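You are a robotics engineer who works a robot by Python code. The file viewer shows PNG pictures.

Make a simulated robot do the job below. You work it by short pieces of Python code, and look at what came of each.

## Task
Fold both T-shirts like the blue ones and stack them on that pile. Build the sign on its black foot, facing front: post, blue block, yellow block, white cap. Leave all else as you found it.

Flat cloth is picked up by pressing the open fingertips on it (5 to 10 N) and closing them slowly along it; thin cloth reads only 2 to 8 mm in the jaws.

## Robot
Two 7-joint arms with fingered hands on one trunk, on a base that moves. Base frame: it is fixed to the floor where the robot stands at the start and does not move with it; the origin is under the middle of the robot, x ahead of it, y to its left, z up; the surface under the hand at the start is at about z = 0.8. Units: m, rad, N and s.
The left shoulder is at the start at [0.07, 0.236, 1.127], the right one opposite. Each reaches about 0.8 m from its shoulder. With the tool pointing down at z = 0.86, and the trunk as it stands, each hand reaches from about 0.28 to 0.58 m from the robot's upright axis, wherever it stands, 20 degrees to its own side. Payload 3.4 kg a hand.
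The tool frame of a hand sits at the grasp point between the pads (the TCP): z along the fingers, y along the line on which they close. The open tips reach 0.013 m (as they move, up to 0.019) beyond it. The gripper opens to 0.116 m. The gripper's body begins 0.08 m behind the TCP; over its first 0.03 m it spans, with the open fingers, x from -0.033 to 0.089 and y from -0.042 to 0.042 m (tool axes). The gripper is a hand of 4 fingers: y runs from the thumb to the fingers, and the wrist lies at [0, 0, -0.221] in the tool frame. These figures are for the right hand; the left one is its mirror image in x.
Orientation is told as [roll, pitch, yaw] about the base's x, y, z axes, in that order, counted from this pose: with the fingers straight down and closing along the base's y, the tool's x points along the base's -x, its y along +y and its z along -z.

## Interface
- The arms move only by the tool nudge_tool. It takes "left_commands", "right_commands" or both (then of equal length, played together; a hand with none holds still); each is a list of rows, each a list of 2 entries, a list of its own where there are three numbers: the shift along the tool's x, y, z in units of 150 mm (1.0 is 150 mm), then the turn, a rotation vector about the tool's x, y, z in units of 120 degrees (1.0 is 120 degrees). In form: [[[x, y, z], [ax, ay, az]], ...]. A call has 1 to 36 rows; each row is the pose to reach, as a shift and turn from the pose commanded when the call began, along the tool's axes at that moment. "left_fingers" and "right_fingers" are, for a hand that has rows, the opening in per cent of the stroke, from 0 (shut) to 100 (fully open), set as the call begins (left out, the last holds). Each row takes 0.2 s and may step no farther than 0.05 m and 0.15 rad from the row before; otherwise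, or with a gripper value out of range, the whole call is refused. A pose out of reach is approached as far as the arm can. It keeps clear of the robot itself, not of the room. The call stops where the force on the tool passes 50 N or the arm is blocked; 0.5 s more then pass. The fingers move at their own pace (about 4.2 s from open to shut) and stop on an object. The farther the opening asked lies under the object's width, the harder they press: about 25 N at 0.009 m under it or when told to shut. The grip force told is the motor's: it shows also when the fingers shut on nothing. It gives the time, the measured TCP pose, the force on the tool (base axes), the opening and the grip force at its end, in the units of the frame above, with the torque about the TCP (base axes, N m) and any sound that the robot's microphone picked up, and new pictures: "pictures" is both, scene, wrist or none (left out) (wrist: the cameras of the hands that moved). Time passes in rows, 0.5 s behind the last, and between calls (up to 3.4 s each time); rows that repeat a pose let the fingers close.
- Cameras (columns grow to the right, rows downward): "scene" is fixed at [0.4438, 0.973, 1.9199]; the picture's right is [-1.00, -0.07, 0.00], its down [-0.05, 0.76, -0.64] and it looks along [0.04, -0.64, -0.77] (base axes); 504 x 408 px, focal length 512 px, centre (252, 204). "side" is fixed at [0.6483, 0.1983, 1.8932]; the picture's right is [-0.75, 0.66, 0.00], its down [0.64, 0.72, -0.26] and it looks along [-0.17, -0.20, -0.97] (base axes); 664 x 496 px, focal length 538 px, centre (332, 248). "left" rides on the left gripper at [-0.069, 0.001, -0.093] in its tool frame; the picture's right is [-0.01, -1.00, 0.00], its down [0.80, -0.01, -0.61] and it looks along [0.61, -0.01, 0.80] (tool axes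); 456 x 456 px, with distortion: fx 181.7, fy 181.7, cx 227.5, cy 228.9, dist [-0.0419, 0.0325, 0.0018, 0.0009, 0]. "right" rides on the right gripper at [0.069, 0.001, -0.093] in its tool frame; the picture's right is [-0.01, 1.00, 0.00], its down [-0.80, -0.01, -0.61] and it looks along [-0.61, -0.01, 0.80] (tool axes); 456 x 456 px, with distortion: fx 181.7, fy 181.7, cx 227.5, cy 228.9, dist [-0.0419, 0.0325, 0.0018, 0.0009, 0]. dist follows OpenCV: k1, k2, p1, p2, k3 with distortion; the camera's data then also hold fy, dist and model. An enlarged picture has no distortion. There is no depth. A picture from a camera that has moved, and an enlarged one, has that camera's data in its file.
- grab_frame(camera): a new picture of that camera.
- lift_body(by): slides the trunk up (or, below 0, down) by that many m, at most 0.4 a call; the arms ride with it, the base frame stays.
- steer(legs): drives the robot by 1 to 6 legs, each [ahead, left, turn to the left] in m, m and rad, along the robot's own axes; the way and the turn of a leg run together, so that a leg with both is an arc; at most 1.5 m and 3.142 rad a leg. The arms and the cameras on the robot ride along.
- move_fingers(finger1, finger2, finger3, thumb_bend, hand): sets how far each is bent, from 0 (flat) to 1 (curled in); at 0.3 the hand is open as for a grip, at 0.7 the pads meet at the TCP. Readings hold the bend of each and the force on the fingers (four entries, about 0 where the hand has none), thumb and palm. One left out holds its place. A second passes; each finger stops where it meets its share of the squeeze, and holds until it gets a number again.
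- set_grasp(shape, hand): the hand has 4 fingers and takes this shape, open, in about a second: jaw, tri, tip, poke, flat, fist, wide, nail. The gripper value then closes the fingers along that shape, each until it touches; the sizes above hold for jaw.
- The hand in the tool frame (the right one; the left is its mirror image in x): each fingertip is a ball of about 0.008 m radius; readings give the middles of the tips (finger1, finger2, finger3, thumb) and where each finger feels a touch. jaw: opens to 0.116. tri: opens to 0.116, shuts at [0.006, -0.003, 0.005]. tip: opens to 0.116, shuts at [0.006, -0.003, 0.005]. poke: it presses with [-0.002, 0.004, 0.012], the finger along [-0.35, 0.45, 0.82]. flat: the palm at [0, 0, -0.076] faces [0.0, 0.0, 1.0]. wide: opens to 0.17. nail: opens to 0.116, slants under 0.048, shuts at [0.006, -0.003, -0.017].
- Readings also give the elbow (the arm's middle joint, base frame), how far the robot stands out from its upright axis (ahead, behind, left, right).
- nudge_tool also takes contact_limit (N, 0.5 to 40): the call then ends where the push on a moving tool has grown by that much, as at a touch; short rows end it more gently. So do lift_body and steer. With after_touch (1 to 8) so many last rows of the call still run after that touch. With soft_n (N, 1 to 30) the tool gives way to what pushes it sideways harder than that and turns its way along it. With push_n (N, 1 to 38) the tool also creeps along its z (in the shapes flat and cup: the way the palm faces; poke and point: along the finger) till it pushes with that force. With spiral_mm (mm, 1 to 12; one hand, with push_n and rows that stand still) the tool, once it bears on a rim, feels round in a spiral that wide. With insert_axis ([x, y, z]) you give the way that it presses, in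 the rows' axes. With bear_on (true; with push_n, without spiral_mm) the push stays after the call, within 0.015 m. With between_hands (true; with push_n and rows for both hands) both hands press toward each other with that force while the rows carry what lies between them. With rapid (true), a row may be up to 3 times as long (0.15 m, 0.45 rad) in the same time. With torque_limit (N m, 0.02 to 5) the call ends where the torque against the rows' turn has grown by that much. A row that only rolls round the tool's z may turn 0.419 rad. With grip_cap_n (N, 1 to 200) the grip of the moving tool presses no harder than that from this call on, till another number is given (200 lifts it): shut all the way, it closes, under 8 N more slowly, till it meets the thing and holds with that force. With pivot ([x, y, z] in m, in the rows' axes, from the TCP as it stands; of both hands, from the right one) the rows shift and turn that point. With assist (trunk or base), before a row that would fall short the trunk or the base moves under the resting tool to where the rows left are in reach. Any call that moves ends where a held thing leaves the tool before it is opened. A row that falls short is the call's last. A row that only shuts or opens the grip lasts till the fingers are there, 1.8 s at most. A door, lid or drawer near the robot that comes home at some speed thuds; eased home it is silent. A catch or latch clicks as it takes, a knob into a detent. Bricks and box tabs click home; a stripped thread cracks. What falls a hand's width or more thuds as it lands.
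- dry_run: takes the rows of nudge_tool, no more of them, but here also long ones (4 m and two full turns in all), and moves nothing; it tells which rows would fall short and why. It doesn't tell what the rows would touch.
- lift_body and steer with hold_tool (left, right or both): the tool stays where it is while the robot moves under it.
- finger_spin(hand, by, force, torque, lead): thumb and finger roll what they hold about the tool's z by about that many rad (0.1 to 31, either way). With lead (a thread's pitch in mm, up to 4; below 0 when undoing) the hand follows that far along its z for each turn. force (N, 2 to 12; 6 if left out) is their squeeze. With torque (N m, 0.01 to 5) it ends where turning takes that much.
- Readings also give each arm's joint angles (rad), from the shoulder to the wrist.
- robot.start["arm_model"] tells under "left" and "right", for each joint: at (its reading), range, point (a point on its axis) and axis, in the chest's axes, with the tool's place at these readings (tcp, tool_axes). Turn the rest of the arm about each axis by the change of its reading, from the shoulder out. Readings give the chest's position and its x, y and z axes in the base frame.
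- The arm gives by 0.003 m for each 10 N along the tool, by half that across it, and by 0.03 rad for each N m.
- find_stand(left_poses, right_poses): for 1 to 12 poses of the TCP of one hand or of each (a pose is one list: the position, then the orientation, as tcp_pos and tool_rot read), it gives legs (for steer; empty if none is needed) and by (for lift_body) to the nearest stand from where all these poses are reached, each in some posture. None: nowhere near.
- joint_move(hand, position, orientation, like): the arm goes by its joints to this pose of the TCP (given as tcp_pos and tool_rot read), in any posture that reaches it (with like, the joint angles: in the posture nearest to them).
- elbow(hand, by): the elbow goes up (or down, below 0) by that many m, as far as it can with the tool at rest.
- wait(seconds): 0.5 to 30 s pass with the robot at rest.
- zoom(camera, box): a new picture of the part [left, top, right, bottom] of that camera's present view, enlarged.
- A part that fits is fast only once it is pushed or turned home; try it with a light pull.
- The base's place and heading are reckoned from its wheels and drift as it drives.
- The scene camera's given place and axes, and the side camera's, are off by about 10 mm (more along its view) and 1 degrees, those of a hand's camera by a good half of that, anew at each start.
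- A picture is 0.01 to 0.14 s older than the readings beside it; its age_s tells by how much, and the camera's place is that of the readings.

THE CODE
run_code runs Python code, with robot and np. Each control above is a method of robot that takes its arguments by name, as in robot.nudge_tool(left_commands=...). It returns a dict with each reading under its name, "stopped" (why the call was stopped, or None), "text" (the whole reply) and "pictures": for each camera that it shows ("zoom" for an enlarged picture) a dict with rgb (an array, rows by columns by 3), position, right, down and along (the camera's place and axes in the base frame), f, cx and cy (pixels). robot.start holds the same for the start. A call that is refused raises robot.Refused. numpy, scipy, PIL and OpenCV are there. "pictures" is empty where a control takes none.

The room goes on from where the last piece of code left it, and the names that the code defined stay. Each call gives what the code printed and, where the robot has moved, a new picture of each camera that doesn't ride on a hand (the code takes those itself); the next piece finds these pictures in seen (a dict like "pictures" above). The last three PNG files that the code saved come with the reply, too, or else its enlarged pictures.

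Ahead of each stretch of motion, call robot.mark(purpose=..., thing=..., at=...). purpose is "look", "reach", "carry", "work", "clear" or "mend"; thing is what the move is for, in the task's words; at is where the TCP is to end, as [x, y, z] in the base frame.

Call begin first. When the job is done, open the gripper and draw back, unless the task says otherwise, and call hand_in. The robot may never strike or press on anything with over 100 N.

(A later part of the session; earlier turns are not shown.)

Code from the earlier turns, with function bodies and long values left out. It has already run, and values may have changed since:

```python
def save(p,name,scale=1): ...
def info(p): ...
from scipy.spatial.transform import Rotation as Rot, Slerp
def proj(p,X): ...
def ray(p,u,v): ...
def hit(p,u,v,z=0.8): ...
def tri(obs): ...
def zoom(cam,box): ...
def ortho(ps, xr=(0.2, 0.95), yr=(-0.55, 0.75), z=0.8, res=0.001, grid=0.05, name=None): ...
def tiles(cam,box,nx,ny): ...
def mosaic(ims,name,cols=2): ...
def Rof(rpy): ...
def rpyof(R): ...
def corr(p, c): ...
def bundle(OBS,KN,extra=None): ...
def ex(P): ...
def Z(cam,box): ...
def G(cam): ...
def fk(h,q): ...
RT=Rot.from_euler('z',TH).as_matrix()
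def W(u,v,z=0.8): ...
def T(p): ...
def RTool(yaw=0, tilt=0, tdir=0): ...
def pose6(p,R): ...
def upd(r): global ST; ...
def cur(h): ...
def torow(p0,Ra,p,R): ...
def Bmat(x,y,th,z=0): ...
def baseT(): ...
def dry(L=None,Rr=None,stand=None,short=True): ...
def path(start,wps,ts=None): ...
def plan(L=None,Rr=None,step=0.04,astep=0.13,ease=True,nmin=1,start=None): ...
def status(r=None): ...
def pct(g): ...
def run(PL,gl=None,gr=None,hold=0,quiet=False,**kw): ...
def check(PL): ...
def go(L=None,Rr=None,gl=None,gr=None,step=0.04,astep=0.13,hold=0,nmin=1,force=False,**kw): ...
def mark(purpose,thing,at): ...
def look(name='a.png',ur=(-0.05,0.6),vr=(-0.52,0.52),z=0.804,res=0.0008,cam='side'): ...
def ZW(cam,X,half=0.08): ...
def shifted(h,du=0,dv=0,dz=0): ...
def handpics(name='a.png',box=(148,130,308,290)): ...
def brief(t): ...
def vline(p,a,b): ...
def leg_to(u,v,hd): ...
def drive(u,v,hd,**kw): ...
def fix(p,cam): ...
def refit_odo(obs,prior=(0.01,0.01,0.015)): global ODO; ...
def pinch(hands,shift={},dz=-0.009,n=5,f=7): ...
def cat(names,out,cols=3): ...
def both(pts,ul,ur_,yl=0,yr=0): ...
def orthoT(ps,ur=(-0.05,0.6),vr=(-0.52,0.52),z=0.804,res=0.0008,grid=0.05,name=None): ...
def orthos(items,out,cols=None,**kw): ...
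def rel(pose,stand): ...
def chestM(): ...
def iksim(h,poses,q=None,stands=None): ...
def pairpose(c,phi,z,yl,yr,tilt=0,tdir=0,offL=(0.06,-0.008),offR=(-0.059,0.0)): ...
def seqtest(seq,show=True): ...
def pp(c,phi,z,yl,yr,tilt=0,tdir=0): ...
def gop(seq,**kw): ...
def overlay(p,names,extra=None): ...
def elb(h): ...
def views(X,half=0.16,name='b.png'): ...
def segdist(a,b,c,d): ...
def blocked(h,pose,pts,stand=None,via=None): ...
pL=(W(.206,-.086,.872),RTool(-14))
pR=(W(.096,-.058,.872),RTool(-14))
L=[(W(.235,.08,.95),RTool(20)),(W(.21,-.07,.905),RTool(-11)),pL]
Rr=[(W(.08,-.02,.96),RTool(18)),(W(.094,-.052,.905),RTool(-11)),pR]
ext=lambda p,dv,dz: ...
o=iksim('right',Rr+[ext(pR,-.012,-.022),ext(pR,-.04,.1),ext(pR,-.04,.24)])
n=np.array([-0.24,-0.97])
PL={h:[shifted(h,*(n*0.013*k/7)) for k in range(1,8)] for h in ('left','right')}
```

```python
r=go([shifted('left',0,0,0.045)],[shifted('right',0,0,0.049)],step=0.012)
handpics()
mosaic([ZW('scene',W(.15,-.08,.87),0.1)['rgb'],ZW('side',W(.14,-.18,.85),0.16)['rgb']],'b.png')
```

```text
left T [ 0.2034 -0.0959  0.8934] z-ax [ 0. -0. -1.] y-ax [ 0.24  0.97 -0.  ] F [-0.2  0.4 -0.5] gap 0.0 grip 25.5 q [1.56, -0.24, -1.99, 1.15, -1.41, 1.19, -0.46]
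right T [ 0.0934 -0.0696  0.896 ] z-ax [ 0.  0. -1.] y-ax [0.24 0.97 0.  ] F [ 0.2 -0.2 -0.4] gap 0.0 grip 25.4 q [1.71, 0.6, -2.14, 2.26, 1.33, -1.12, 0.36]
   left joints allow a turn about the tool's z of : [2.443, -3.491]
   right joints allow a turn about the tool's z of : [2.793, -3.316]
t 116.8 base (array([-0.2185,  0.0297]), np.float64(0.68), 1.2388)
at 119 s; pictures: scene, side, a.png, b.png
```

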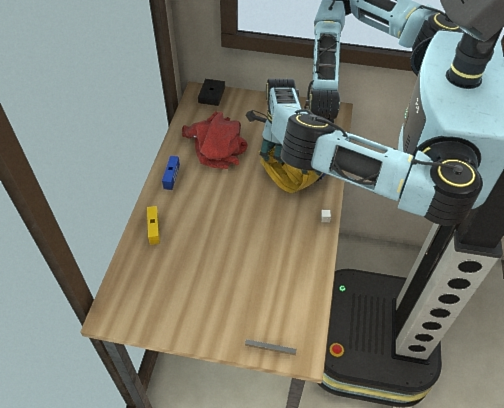

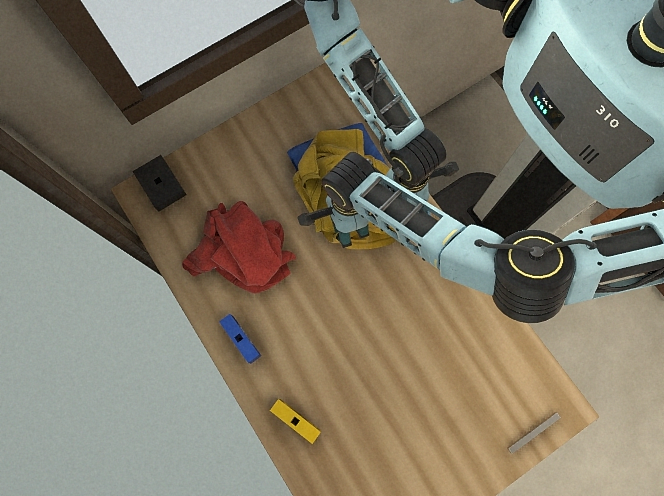

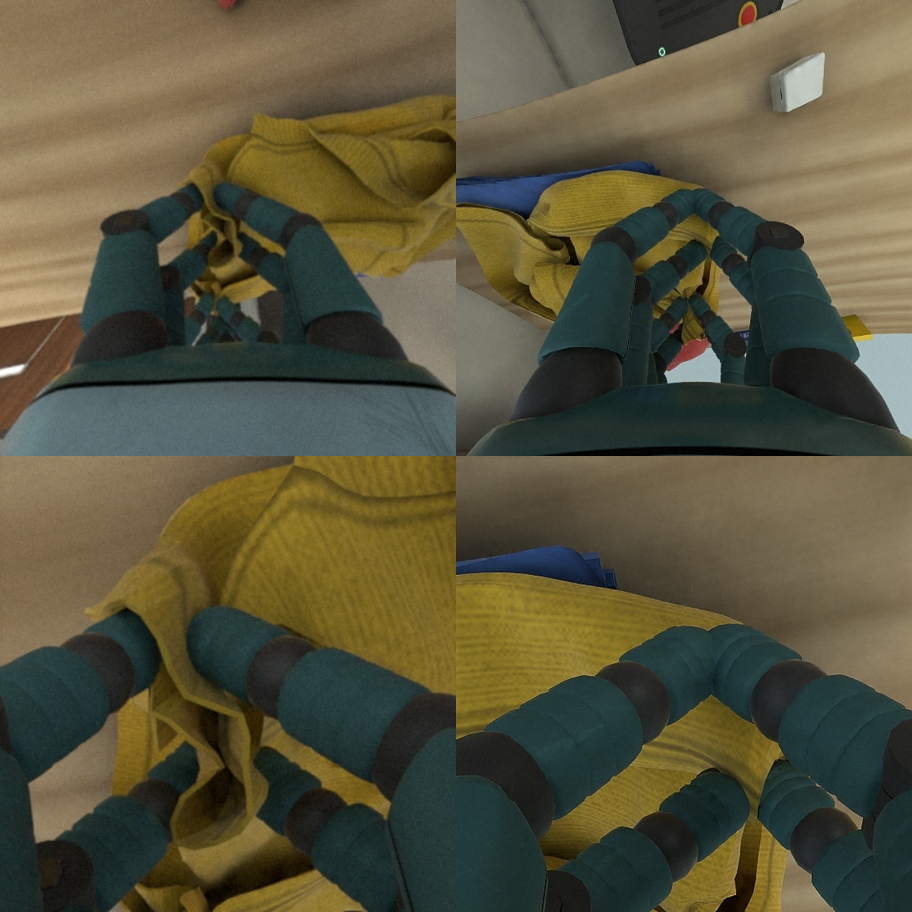

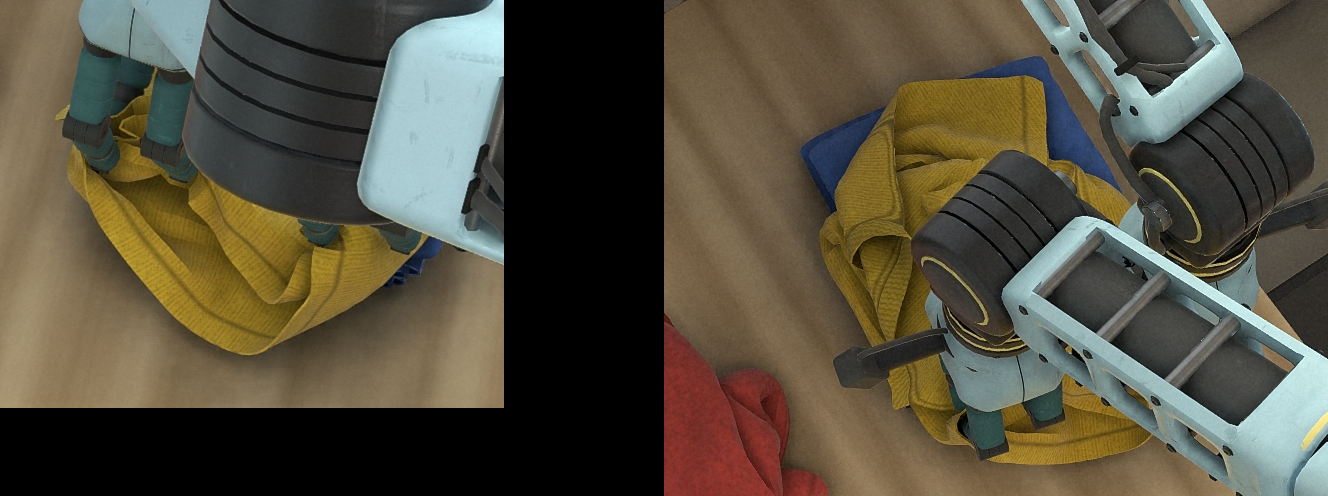

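```python
mark('mend','yellow T-shirt: hang it out by the hem',W(.38,-.02,1.3))
L=[(W(.225,-.10,.98),RTool(-12)),(W(.29,-.075,1.10),RTool(-8,12,-20))]; Rr=[(W(.10,-.085,.98),RTool(-12)),(W(.115,-.08,1.10),RTool(-8,5,0))]
L2=[(W(.39,-.01,1.11),RTool(0,22,-15))]; R2=[(W(.135,-.02,1.11),RTool(0,5,0))]
print(dry(L+L2,Rr+R2)); o=iksim('right',Rr+R2); print([np.round(x[1],2) for x in o])
r=go(L,Rr,step=0.025,quiet=True)
r=upd(robot.lift_body(by=0.19)); status(r)
up=lambda ps,dz:[(p+[0,0,dz],R) for p,R in ps]
r=go(up(L2,.19),up(R2,.19),step=0.02)
V=views(W(.26,-.02,1.05),0.3)
```

```text
every row is in reach
[array([ 0.07, -0.37,  1.3 ]), array([ 0.04, -0.38,  1.35]), array([ 0.07, -0.32,  1.36])]
left T [ 0.2908 -0.0763  1.2895] z-ax [ 0.2  -0.06 -0.98] y-ax [ 0.15  0.99 -0.04] F [-0.9  0.2 -0.5] gap 0.0 grip 24.5 q [1.91, -0.1, -1.76, 1.14, -1.33, 1.38, -0.5]
right T [ 0.1155 -0.0801  1.2893] z-ax [ 0.09 -0.   -1.  ] y-ax [0.14 0.99 0.01] F [ 0.3 -0.2 -0.6] gap 0.0 grip 24.9 q [2.14, 0.78, -1.79, 2.33, 1.9, -1.44, 0.07]
t 125.3 base (array([-0.2185,  0.0297]), np.float64(0.68), 1.4294)
left T [ 0.3868 -0.0085  1.3013] z-ax [ 0.35 -0.1  -0.93] y-ax [ 0.01  0.99 -0.1 ] F [-12.3  -0.1   0. ] gap 0.0 grip 25.2 q [1.89, 0.04, -1.81, 1.08, -1.44, 1.25, -0.54]
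right T [ 0.1372 -0.0189  1.3004] z-ax [ 0.09  0.   -1.  ] y-ax [0. 1. 0.] F [11.  -0.1 -0.8] gap 0.0 grip 25.2 q [2.1, 0.53, -1.74, 2.12, 1.92, -1.43, -0.04]
   left joints allow a turn about the tool's z of : [2.443, -3.491]
   right joints allow a turn about the tool's z of : [3.665, -2.967]
t 127.7 base (array([-0.2185,  0.0297]), np.float64(0.68), 1.4298)
at 129 s; pictures: scene, side, b.png
```

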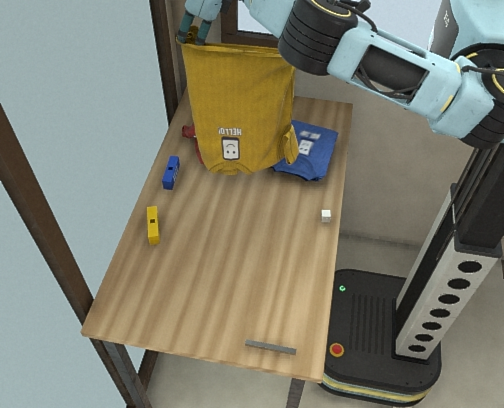

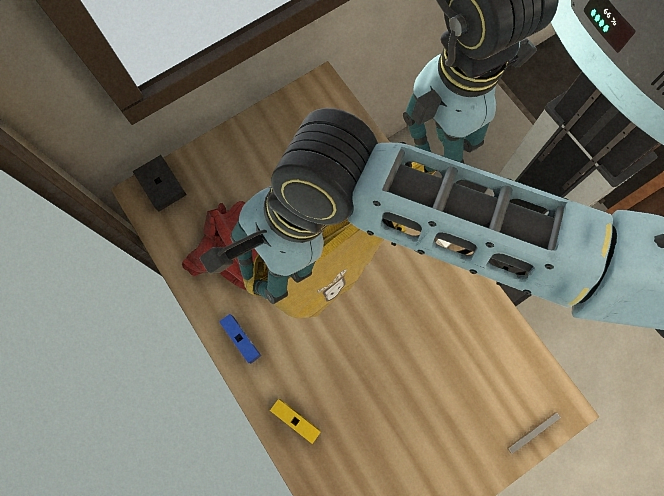

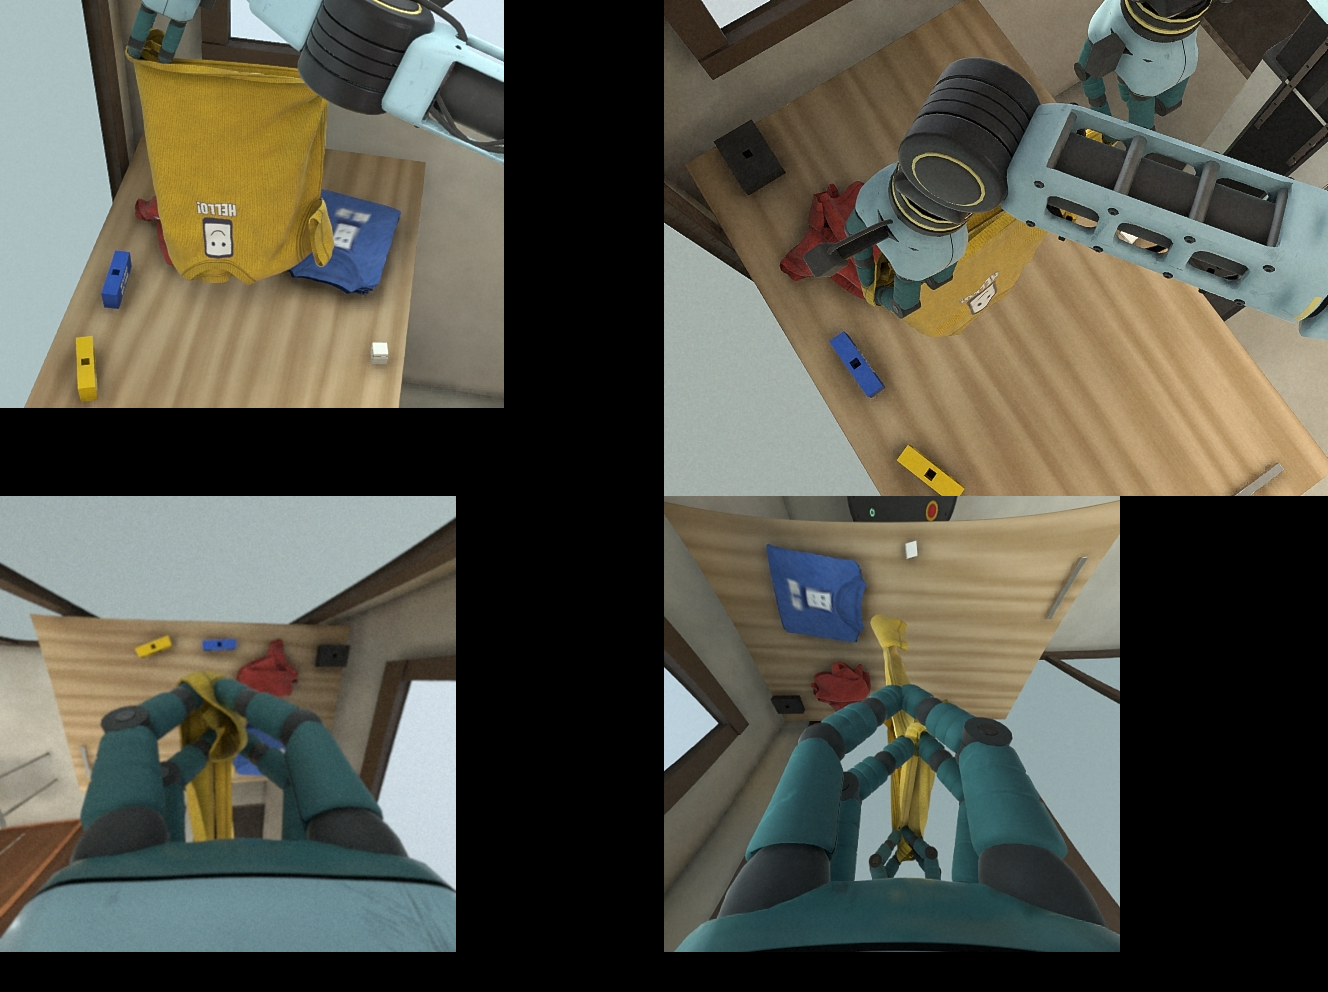

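```python
r=go([shifted('left',-0.006)],[shifted('right',0.014)],step=0.01)
save(Z('scene',[165,20,325,190]),'a.png',2)
mosaic([Z('right',[170,100,290,220])['rgb'],Z('right',[190,200,300,380])['rgb'],Z('left',[150,150,300,350])['rgb']],'b.png',3)
```

```text
left T [ 0.3835 -0.0076  1.3006] z-ax [ 0.36 -0.1  -0.93] y-ax [ 0.01  1.   -0.1 ] F [-5.   0.3  0.4] gap 0.0 grip 25.0 q [1.9, 0.06, -1.82, 1.12, -1.45, 1.24, -0.52]
right T [ 0.1496 -0.0189  1.3009] z-ax [ 0.08  0.01 -1.  ] y-ax [-0.  1.  0.] F [ 3.6  0.2 -0.1] gap 0.0 grip 24.8 q [2.09, 0.53, -1.75, 2.08, 1.92, -1.44, -0.08]
   left joints allow a turn about the tool's z of : [2.443, -3.491]
   right joints allow a turn about the tool's z of : [3.665, -2.967]
t 131.9 base (array([-0.2185,  0.0297]), np.float64(0.68), 1.4298)
at 133 s; pictures: scene, side, a.png, b.png
```

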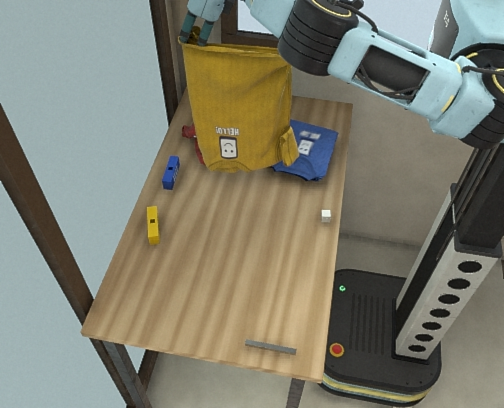

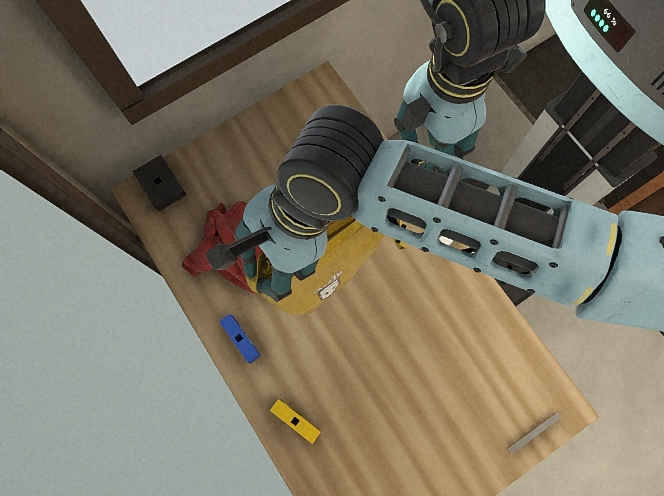

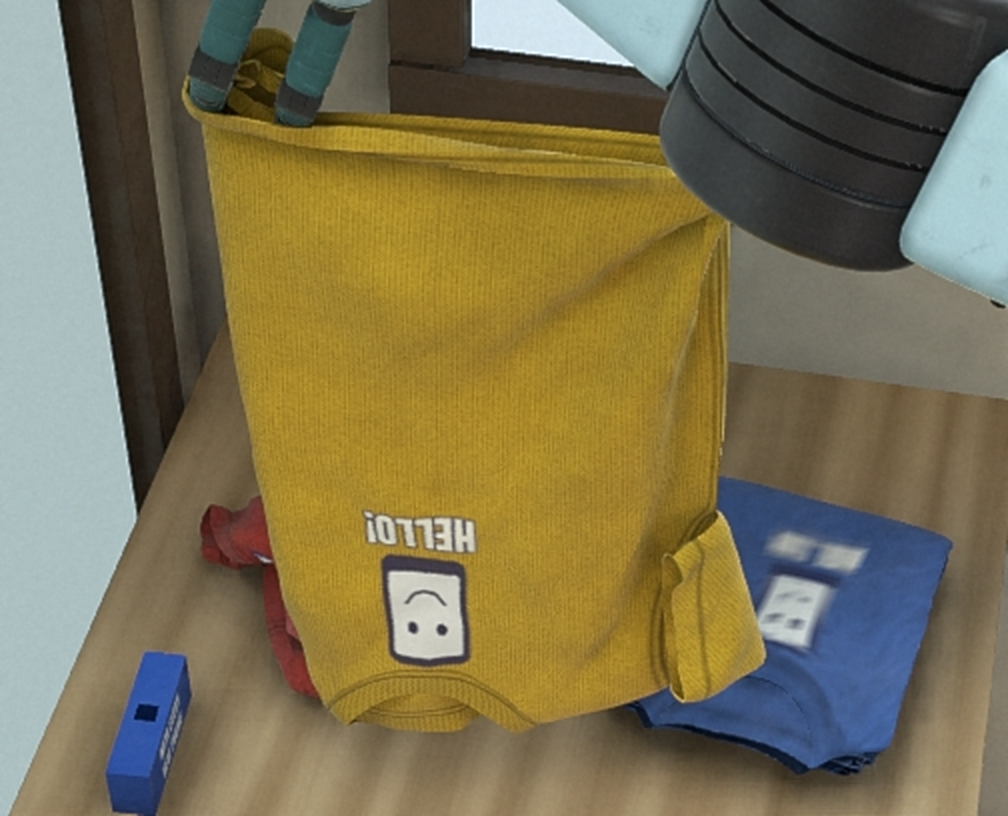

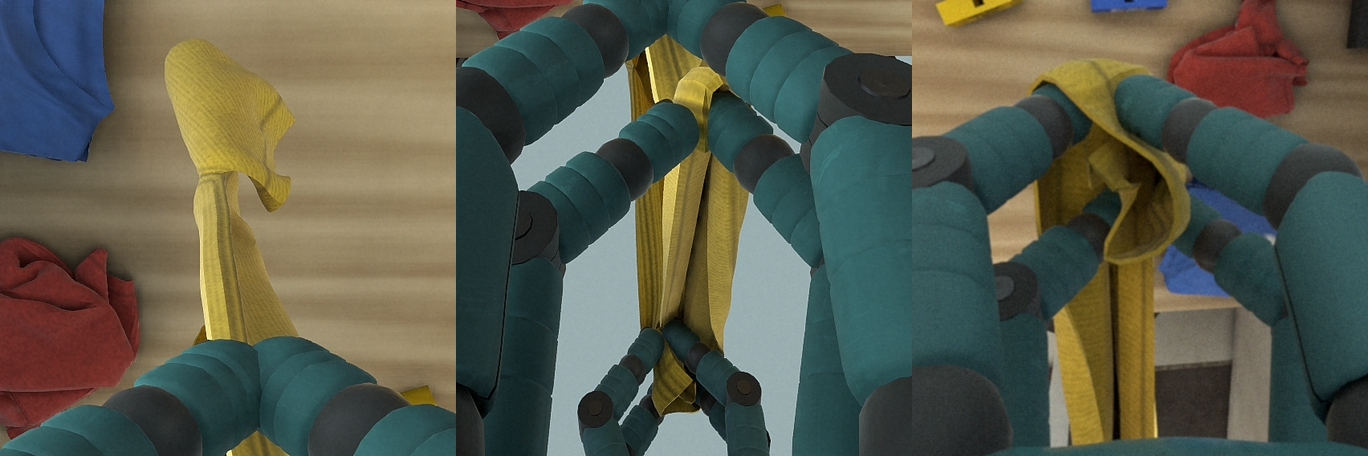

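```python
def hitv(p,u,w,v0):
    o,d=ray(p,u,w); o=T(o); d=RT.T@d; return o+d*(v0-o[1])/d[1]
p=Z('scene',[165,20,325,190])
for k,(a_,b_) in dict(print=(425,610),colF=(347,724),colN=(523,730),far=(262,520),farb=(320,700),seam=(718,480),slv=(763,660),cuff=(665,600)).items(): print(k,np.round(hitv(p,a_/2,b_/2,-0.013),3))
def lr(v,z,tv=0,uL=0.352,uR=0.124,tl=15):
    RL=Rot.from_rotvec(RT@[np.radians(-tv),0,0]).as_matrix()@RTool(0,tl,0); RR=Rot.from_rotvec(RT@[np.radians(-tv),0,0]).as_matrix()@RTool(0,3,0)
    return (W(uL,v,z),RL),(W(uR,v,z),RR)
print(np.round(RT.T@lr(0,1,15)[0][1][:,2],2))
A0=(-0.2185,0.03,0.7,1.37); A1=(-0.22,0.22,5,1.37); A2=(-0.22,0.22,5,1.2)
seqtest([(lr(-.03,1.24,8),A0),(lr(.08,1.14,10),A0),(lr(.19,1.03,10),A0),(lr(.19,1.03,10),A1),(lr(.19,1.03,10),A2),(lr(.3,.92,12),A2),(lr(.385,.835,12),A2)])
```

```text
print [ 0.316 -0.013  0.98 ]
colF [ 0.364 -0.013  0.879]
colN [ 0.262 -0.013  0.896]
far [ 0.403 -0.013  1.029]
farb [ 0.379 -0.013  0.896]
seam [ 0.166 -0.013  1.101]
slv [ 0.133 -0.013  0.98 ]
cuff [ 0.187 -0.013  1.014]
[ 0.26 -0.25 -0.93]
right hand would fall short: row 3 (row 3: the arm would meet the robot's body; short by 0.009 m and 0.0 rad
1 L [ 1.88  0.03 -1.77  1.1  -1.37  1.3  -0.5 ] [0.11 0.25 1.45] R [ 2.12  0.45 -1.76  2.08  1.98 -1.53 -0.02] [ 0.08 -0.3   1.5 ]
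2 L [ 1.77  0.41 -1.9   1.47 -1.51  1.06 -0.5 ] [0.1  0.35 1.41] R [ 1.92 -0.03 -1.88  1.74  1.85 -1.39  0.1 ] [ 0.11 -0.17  1.46]
3 L [ 1.6   0.65 -2.02  1.49 -1.61  0.84 -0.67] [0.08 0.41 1.37] R [ 1.61 -0.51 -2.04  1.11  1.78 -1.33  0.  ] [ 0.08 -0.05  1.37]
4 L [ 1.49 -0.03 -1.93  1.01 -1.59  0.94 -0.53] [0.1  0.45 1.34] R [ 1.86  0.17 -2.22  2.    1.6  -1.1   0.23] [ 0.14 -0.01  1.43]
5 L [ 1.79  0.04 -1.76  1.13 -1.43  1.22 -0.54] [0.1  0.47 1.25] R [ 2.16  0.35 -1.92  2.08  1.98 -1.4   0.06] [ 0.1  -0.06  1.34]
6 L [ 1.63  0.38 -1.88  1.38 -1.55  0.97 -0.6 ] [0.08 0.56 1.21] R [ 1.9  -0.14 -2.03  1.64  1.88 -1.29  0.14] [0.12 0.08 1.27]
7 L [ 1.49  0.53 -1.95  1.34 -1.58  0.81 -0.79] [0.06 0.6  1.17] R [ 1.59 -0.51 -2.15  1.07  1.84 -1.28  0.02] [0.08 0.16 1.19]
at 136 s; pictures: scene, side, 472_zoom.png
```

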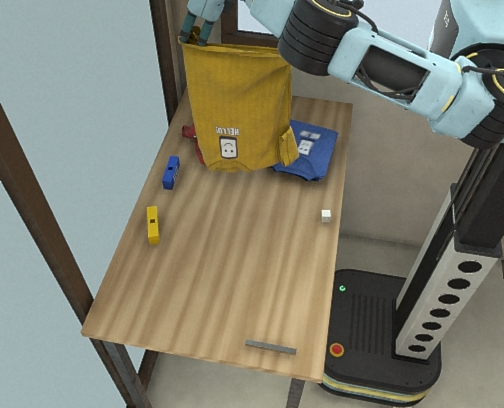

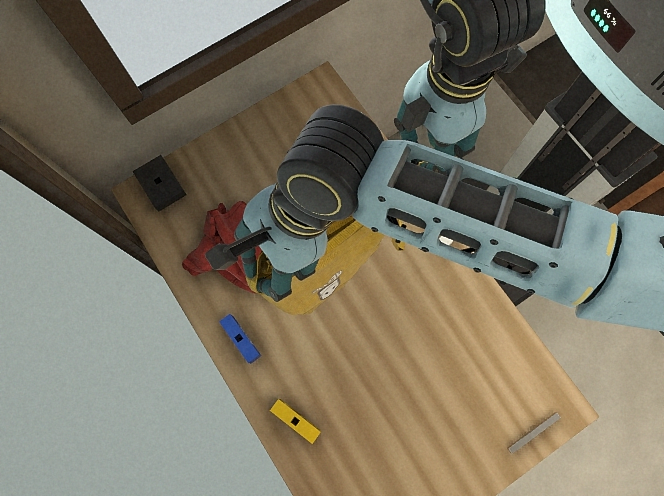

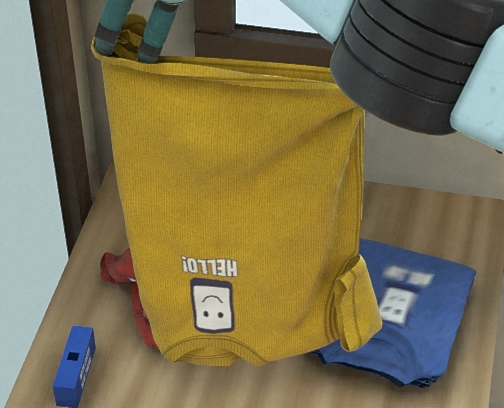

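```python
def lr(v,z,tv=0,uL=0.357,uR=0.129,tl=15):
    RL=Rot.from_rotvec(RT@[np.radians(-tv),0,0]).as_matrix()@RTool(0,tl,0); RR=RTool(0,3,0)
    return (W(uL,v,z),RL),(W(uR,v,z),RR)
A0=(-0.2185,0.03,0.7,1.36); A1=(-0.225,0.225,9,1.36); A2=(-0.225,0.225,9,1.22)
seqtest([(lr(-.035,1.225,8),A0),(lr(.07,1.13,10),A0),(lr(.17,1.035,10,tl=20),A0),(lr(.17,1.035,10,tl=20),A1),(lr(.17,1.035,10,tl=20),A2),(lr(.3,.91,12),A2),(lr(.38,.83,12),A2)])
```

```text
every row is in reach
1 L [ 1.87 -0.   -1.77  1.05 -1.37  1.29 -0.52] [0.11 0.24 1.44] R [ 2.08  0.59 -1.75  2.15  1.93 -1.44 -0.06] [ 0.07 -0.33  1.48]
2 L [ 1.76  0.37 -1.89  1.42 -1.5   1.07 -0.51] [0.11 0.34 1.4 ] R [ 1.9   0.15 -1.87  1.9   1.76 -1.25  0.11] [ 0.11 -0.22  1.44]
3 L [ 1.65  0.63 -2.05  1.57 -1.74  0.8  -0.5 ] [0.08 0.41 1.37] R [ 1.67 -0.26 -1.98  1.44  1.67 -1.16  0.11] [ 0.11 -0.11  1.37]
4 L [ 1.47 -0.23 -1.91  0.83 -1.64  0.93 -0.54] [0.07 0.42 1.33] R [ 1.91  0.54 -2.26  2.22  1.44 -1.    0.22] [ 0.13 -0.08  1.43]
5 L [ 1.73 -0.16 -1.75  0.96 -1.52  1.15 -0.54] [0.08 0.44 1.26] R [ 2.2   0.68 -2.03  2.29  1.87 -1.25  0.04] [ 0.09 -0.12  1.34]
6 L [ 1.53  0.2  -1.85  1.16 -1.55  0.96 -0.71] [0.07 0.54 1.2 ] R [ 1.86  0.1  -2.1   1.86  1.68 -1.04  0.25] [0.14 0.04 1.29]
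7 L [ 1.38  0.33 -1.89  1.09 -1.55  0.82 -0.91] [0.05 0.57 1.16] R [ 1.6  -0.22 -2.15  1.41  1.65 -1.01  0.19] [0.12 0.12 1.21]
at 138 s; pictures: scene, side
```

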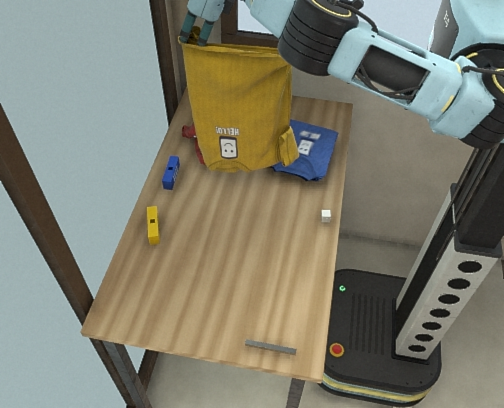

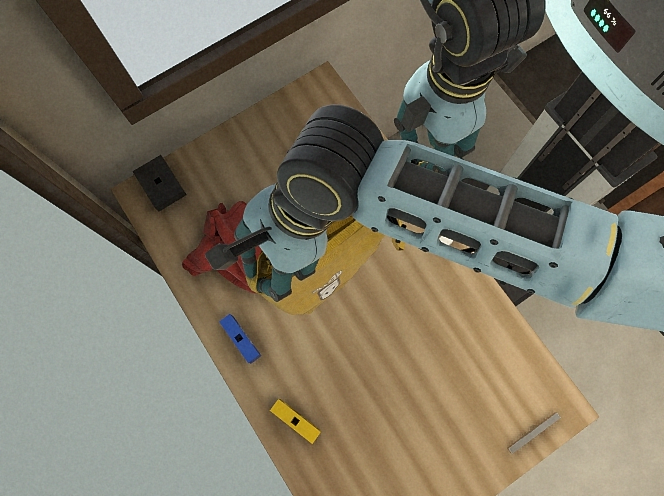

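```python
mark('mend','yellow T-shirt: lay it out face down',W(.357,.38,.83))
upd(robot.lift_body(by=-0.055))
r=gop([lr(-.04,1.225,8),lr(-.025,1.203,8),lr(.07,1.125,10),lr(.17,1.035,10,tl=20)],step=0.022)
V=views(W(.26,.08,.9),0.25)
```

```text
left T [0.3588 0.1706 1.0338] z-ax [ 0.34 -0.17 -0.92] y-ax [ 0.01  0.98 -0.17] F [-2.9  1.   1.4] gap 0.0 grip 25.3 q [1.64, 0.61, -2.08, 1.55, -1.75, 0.76, -0.48]
right T [0.1297 0.1705 1.0342] z-ax [ 0.06 -0.   -1.  ] y-ax [-0.  1. -0.] F [ 3.1 -0.3 -0.3] gap 0.0 grip 24.8 q [1.64, -0.26, -1.99, 1.44, 1.64, -1.16, 0.12]
   left joints allow a turn about the tool's z of : [2.443, -3.491]
   right joints allow a turn about the tool's z of : [2.793, -2.967]
t 143.8 base (array([-0.2185,  0.0297]), np.float64(0.68), 1.3737)
at 145 s; pictures: scene, side, b.png
```

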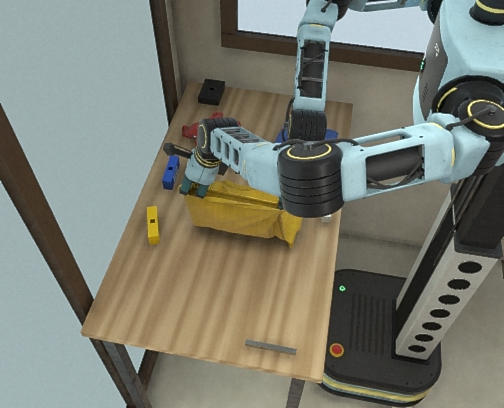

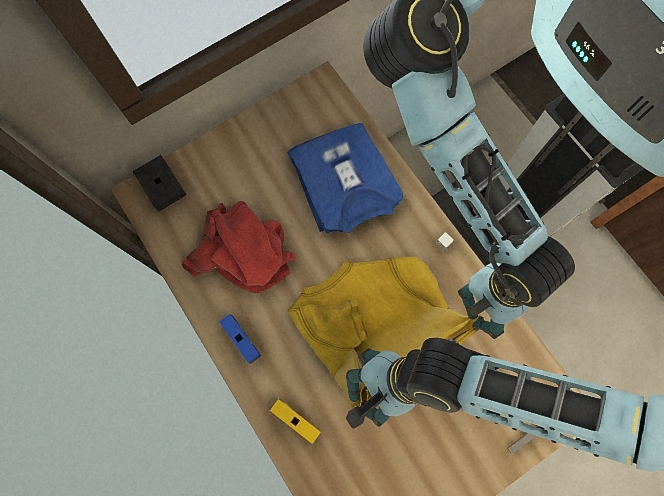

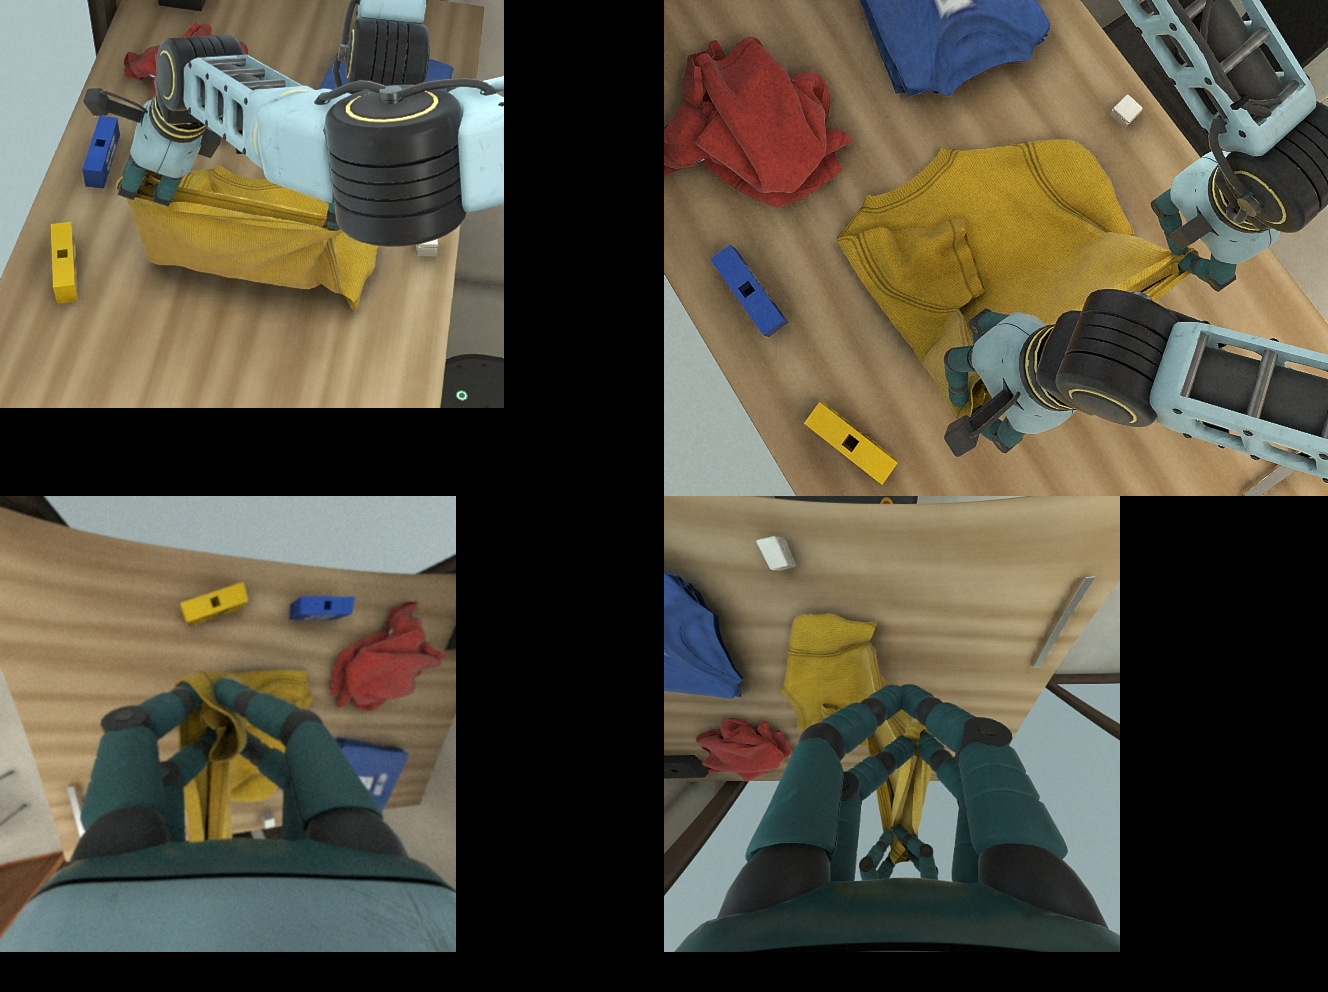

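```python
drive(-0.225,0.225,9,hold_tool='both')
r=upd(robot.lift_body(by=-0.15,hold_tool='both')); status(r)
r=gop([lr(.29,.92,12,uR=.131),lr(.365,.848,12,uR=.132),lr(.382,.828,12,uR=.132)],step=0.025)
ps=look('a.png',ur=(0.0,0.58),vr=(-0.35,0.5),res=0.0007,z=0.806)
handpics('b.png')
```

```text
leg [0.01  0.195 0.145]
left T [0.3581 0.1672 1.0338] z-ax [ 0.34 -0.17 -0.92] y-ax [ 0.    0.98 -0.17] F [-3.2  1.2  0.5] gap 0.0 grip 24.7 q [1.43, -0.25, -1.92, 0.79, -1.66, 0.91, -0.54]
right T [0.1291 0.169  1.034 ] z-ax [ 0.05 -0.   -1.  ] y-ax [-0.  1. -0.] F [ 3.1  0.  -0.4] gap 0.0 grip 25.3 q [1.86, 0.53, -2.28, 2.21, 1.37, -1.0, 0.24]
t 152.4 base (array([-0.2228,  0.225 ]), np.float64(8.7), 1.3759)
left T [0.3567 0.1664 1.0344] z-ax [ 0.34 -0.16 -0.92] y-ax [ 0.01  0.98 -0.17] F [-2.3  1.1  0.2] gap 0.0 grip 25.2 q [1.72, -0.16, -1.75, 0.97, -1.54, 1.14, -0.53]
right T [0.1296 0.1684 1.0351] z-ax [ 0.05 -0.   -1.  ] y-ax [-0.  1. -0.] F [ 2.9 -0.5 -0.2] gap 0.0 grip 25.3 q [2.17, 0.69, -2.02, 2.3, 1.83, -1.25, 0.04]
t 155.4 base (array([-0.2228,  0.225 ]), np.float64(8.7), 1.2277)
left T [0.3571 0.3843 0.827 ] z-ax [ 0.26 -0.2  -0.94] y-ax [ 0.    0.98 -0.21] F [-2.8  0.4  0.9] gap 0.0 grip 24.9 q [1.36, 0.34, -1.87, 1.1, -1.58, 0.82, -0.9]
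right T [0.1316 0.3842 0.8272] z-ax [ 0.05  0.   -1.  ] y-ax [-0.  1.  0.] F [ 2.2 -0.3  0.1] gap 0.0 grip 25.1 q [1.53, -0.19, -2.1, 1.39, 1.57, -1.06, 0.19]
   left joints allow a turn about the tool's z of : [2.094, -3.84]
   right joints allow a turn about the tool's z of : [2.793, -3.142]
t 159.0 base (array([-0.2228,  0.225 ]), np.float64(8.7), 1.2228)
at 162 s; pictures: scene, side, a.png, b.png
```

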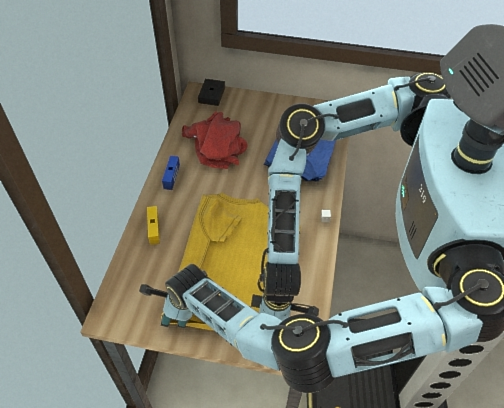

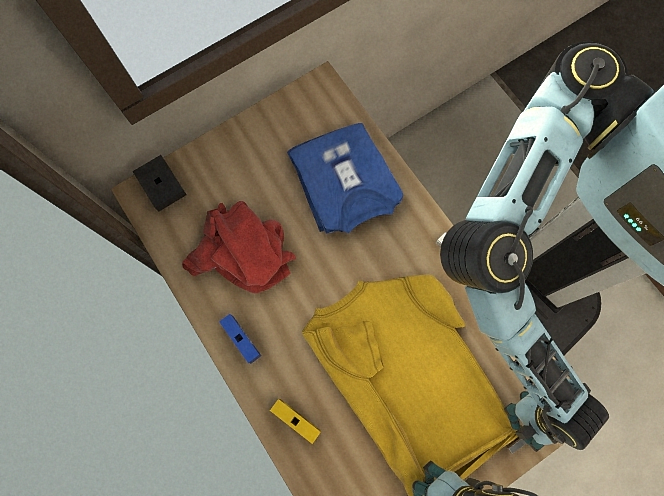

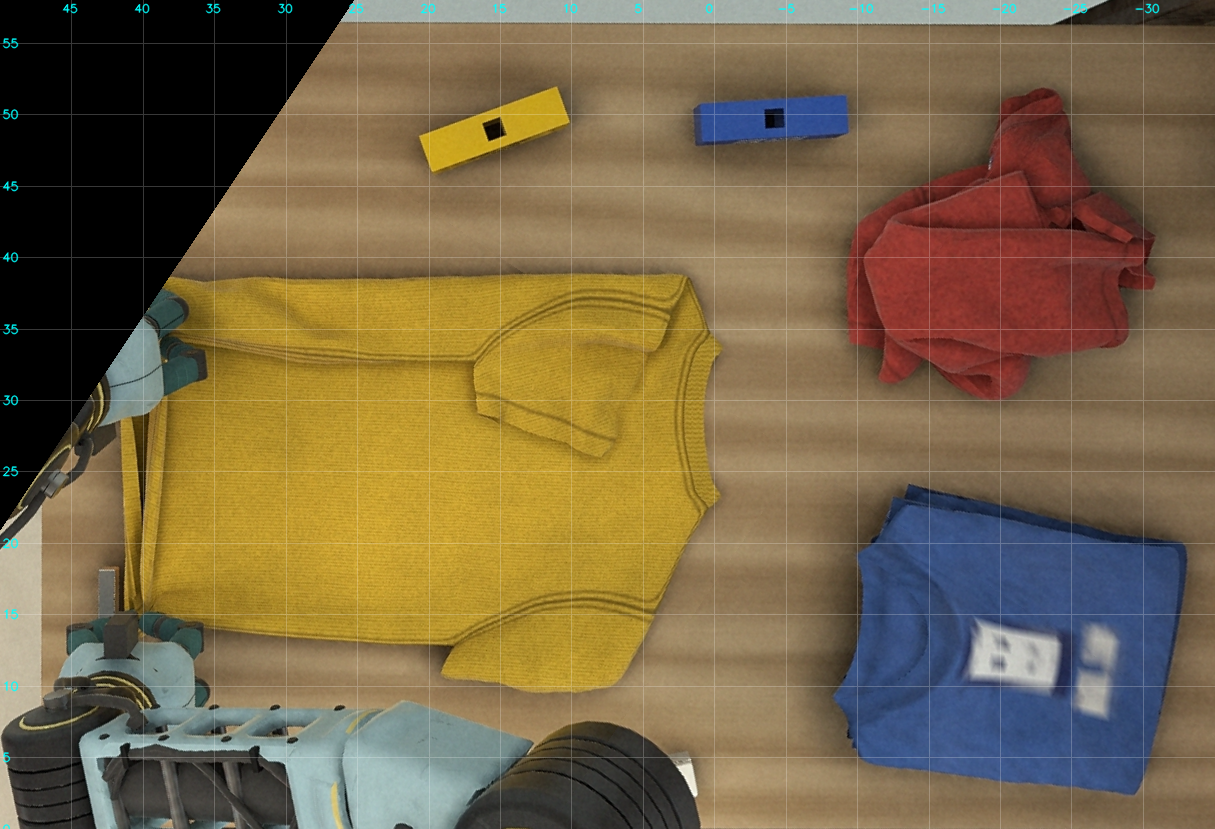

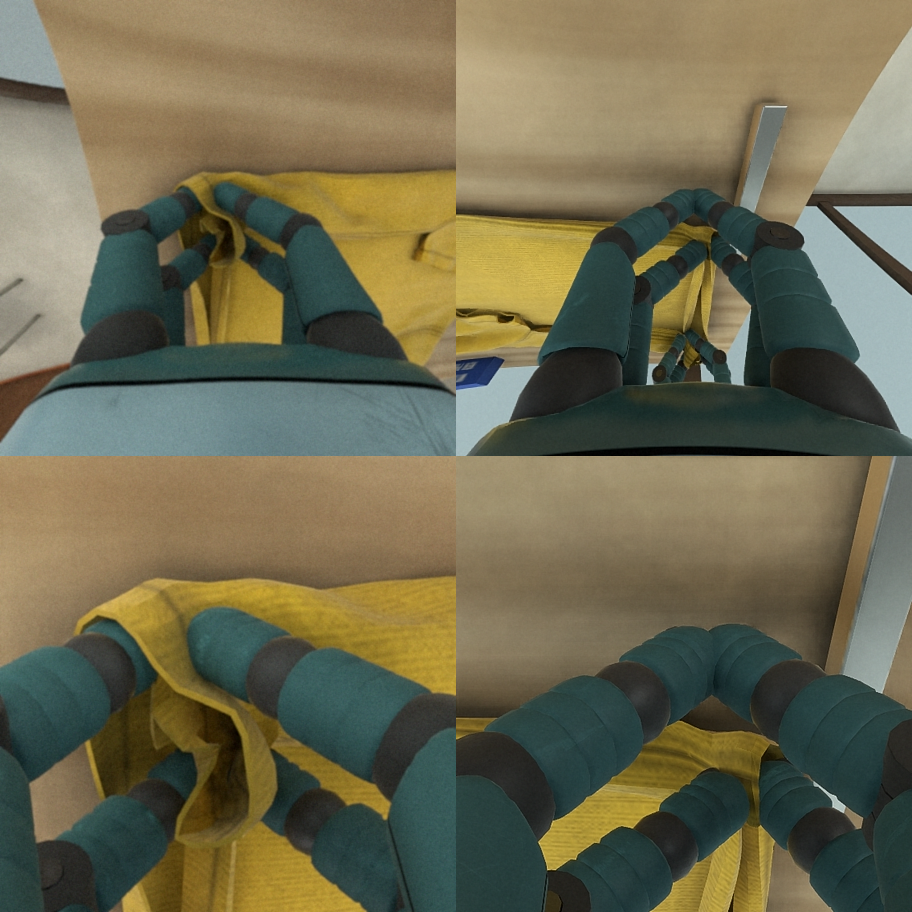

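```python
mark('work','yellow T-shirt: fold the near hem corner in',W(.246,.384,.828))
p,R=cur('left')
PL=plan([(W(.358,.386,.83),R)],None,step=0.001,nmin=4,ease=False); PL['left']+=plan([(W(.36,.392,.86),RTool(0,12,-20)),(W(.352,.45,.905),RTool(0,4,0))],None,step=0.02,start={'left':PL['left'][-1]})['left']
t=check(PL); print(t); assert 'every' in t
r=run(PL,gl=0.03,quiet=True)
r=go(None,[(W(.148,.383,.858),RTool(0,2,0)),(W(.195,.383,.875),RTool(0)),(W(.235,.383,.853),RTool(0)),(W(.247,.384,.829),RTool(0))],step=0.018,quiet=True)
PL=plan(None,[(W(.249,.386,.83),RTool(0))],step=0.001,nmin=3,ease=False); PL['right']+=plan(None,[(W(.25,.385,.865),RTool(0)),(W(.21,.30,.92),RTool(30))],step=0.025,start={'right':PL['right'][-1]})['right']
t=check(PL); print(t); assert 'every' in t
r=run(PL,gr=0.03)
ps=look('a.png',ur=(0.0,0.58),vr=(-0.35,0.5),res=0.0007,z=0.806)
mosaic([G('left')['rgb'],G('right')['rgb']],'b.png')
```

```text
every row is in reach
every row is in reach
left T [0.3529 0.4481 0.9054] z-ax [ 0.07 -0.   -1.  ] y-ax [-0.  1. -0.] F [-0.3 -0.5 -0.4] gap 0.0304 grip 0.1 q [1.53, 0.32, -1.86, 1.0, -1.48, 1.23, -1.04]
right T [0.2091 0.2995 0.9199] z-ax [ 0.  0. -1.] y-ax [-0.5   0.87  0.  ] F [ 0.2  0.6 -0.3] gap 0.0298 grip 0.0 q [1.7, 0.19, -1.96, 1.58, 1.69, -1.2, -0.59]
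   right joints allow a turn about the tool's z of : [3.665, -2.269]
t 173.3 base (array([-0.2228,  0.225 ]), np.float64(8.7), 1.2264)
at 173 s; pictures: scene, side, a.png, b.png
```

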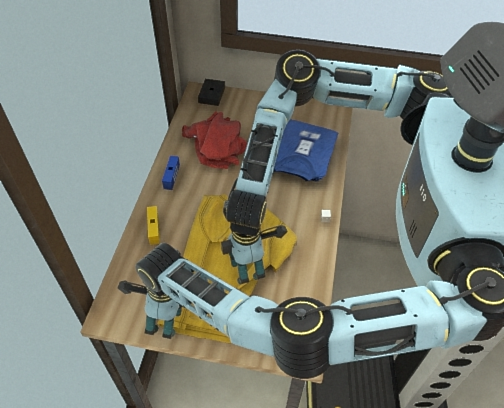

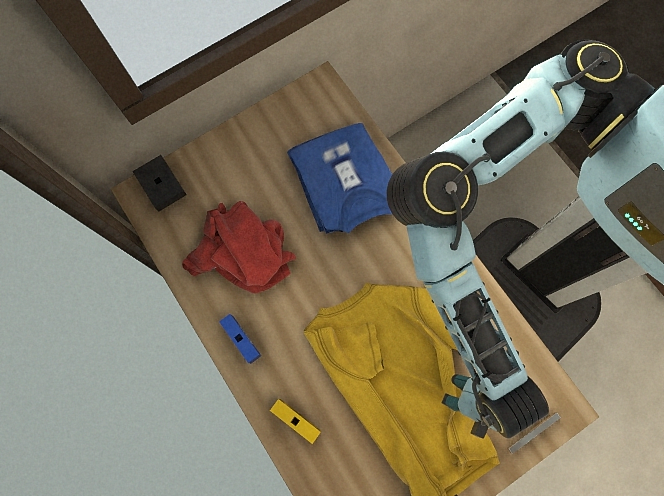

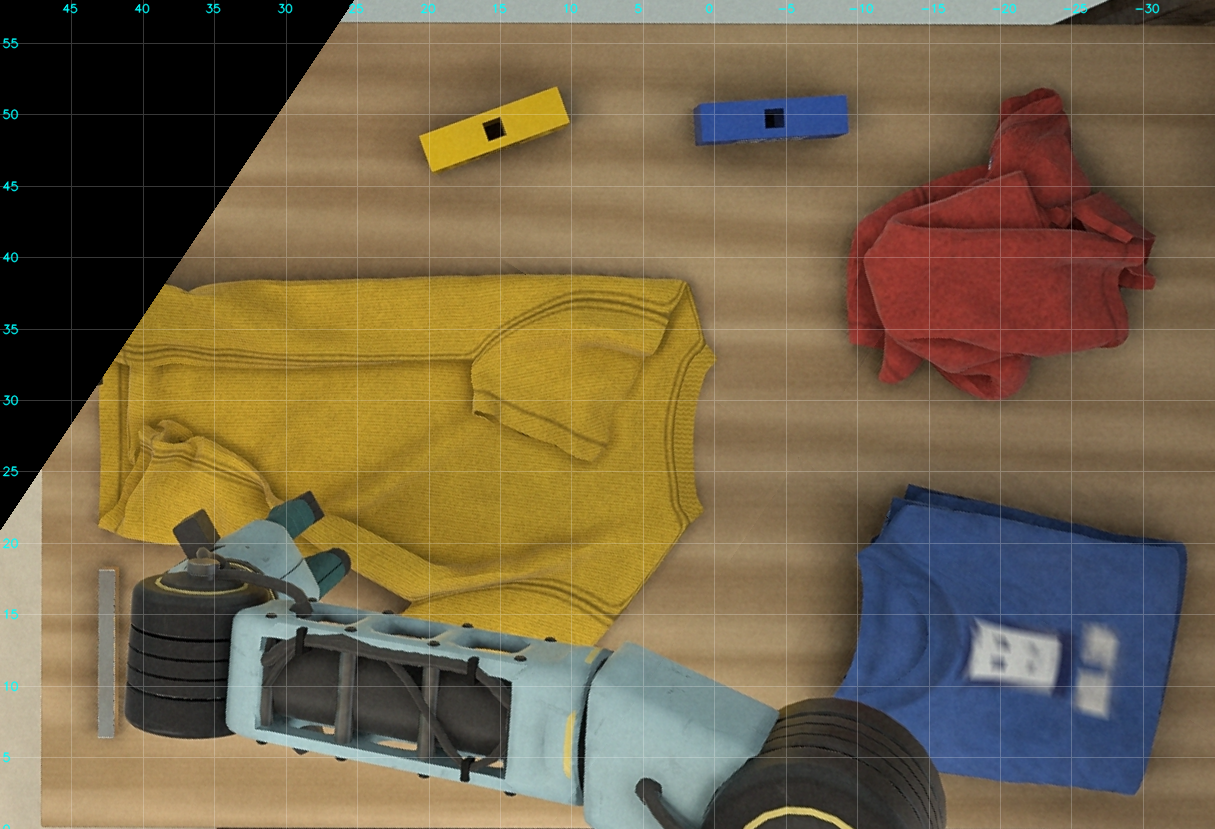

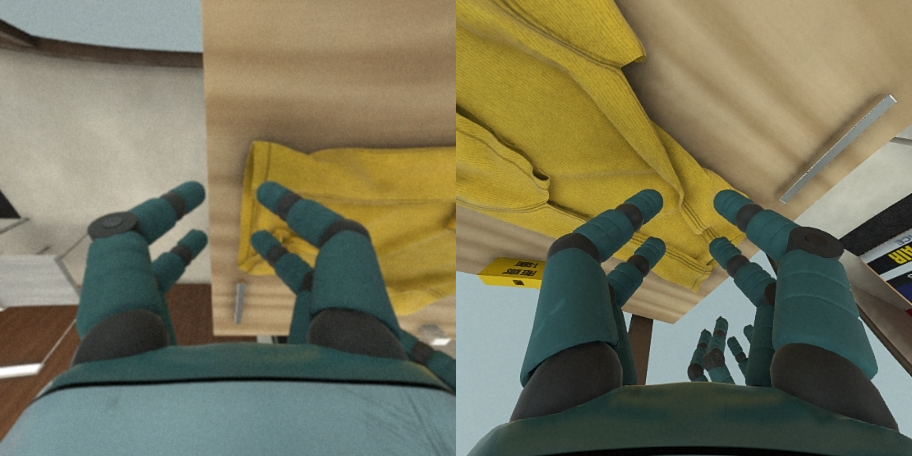

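```python
orthos([ZW('scene',W(.15,.14),0.13),Z('right',[0,0,260,200])],'a.png',ur=(0.03,0.33),vr=(-0.03,0.33),z=0.808,res=0.0005,grid=0.02)
mosaic([ZW('scene',W(.13,.14),0.08)['rgb'],Z('right',[60,0,220,130])['rgb']],'b.png')
```

```text
at 173 s; pictures: a.png, b.png
```

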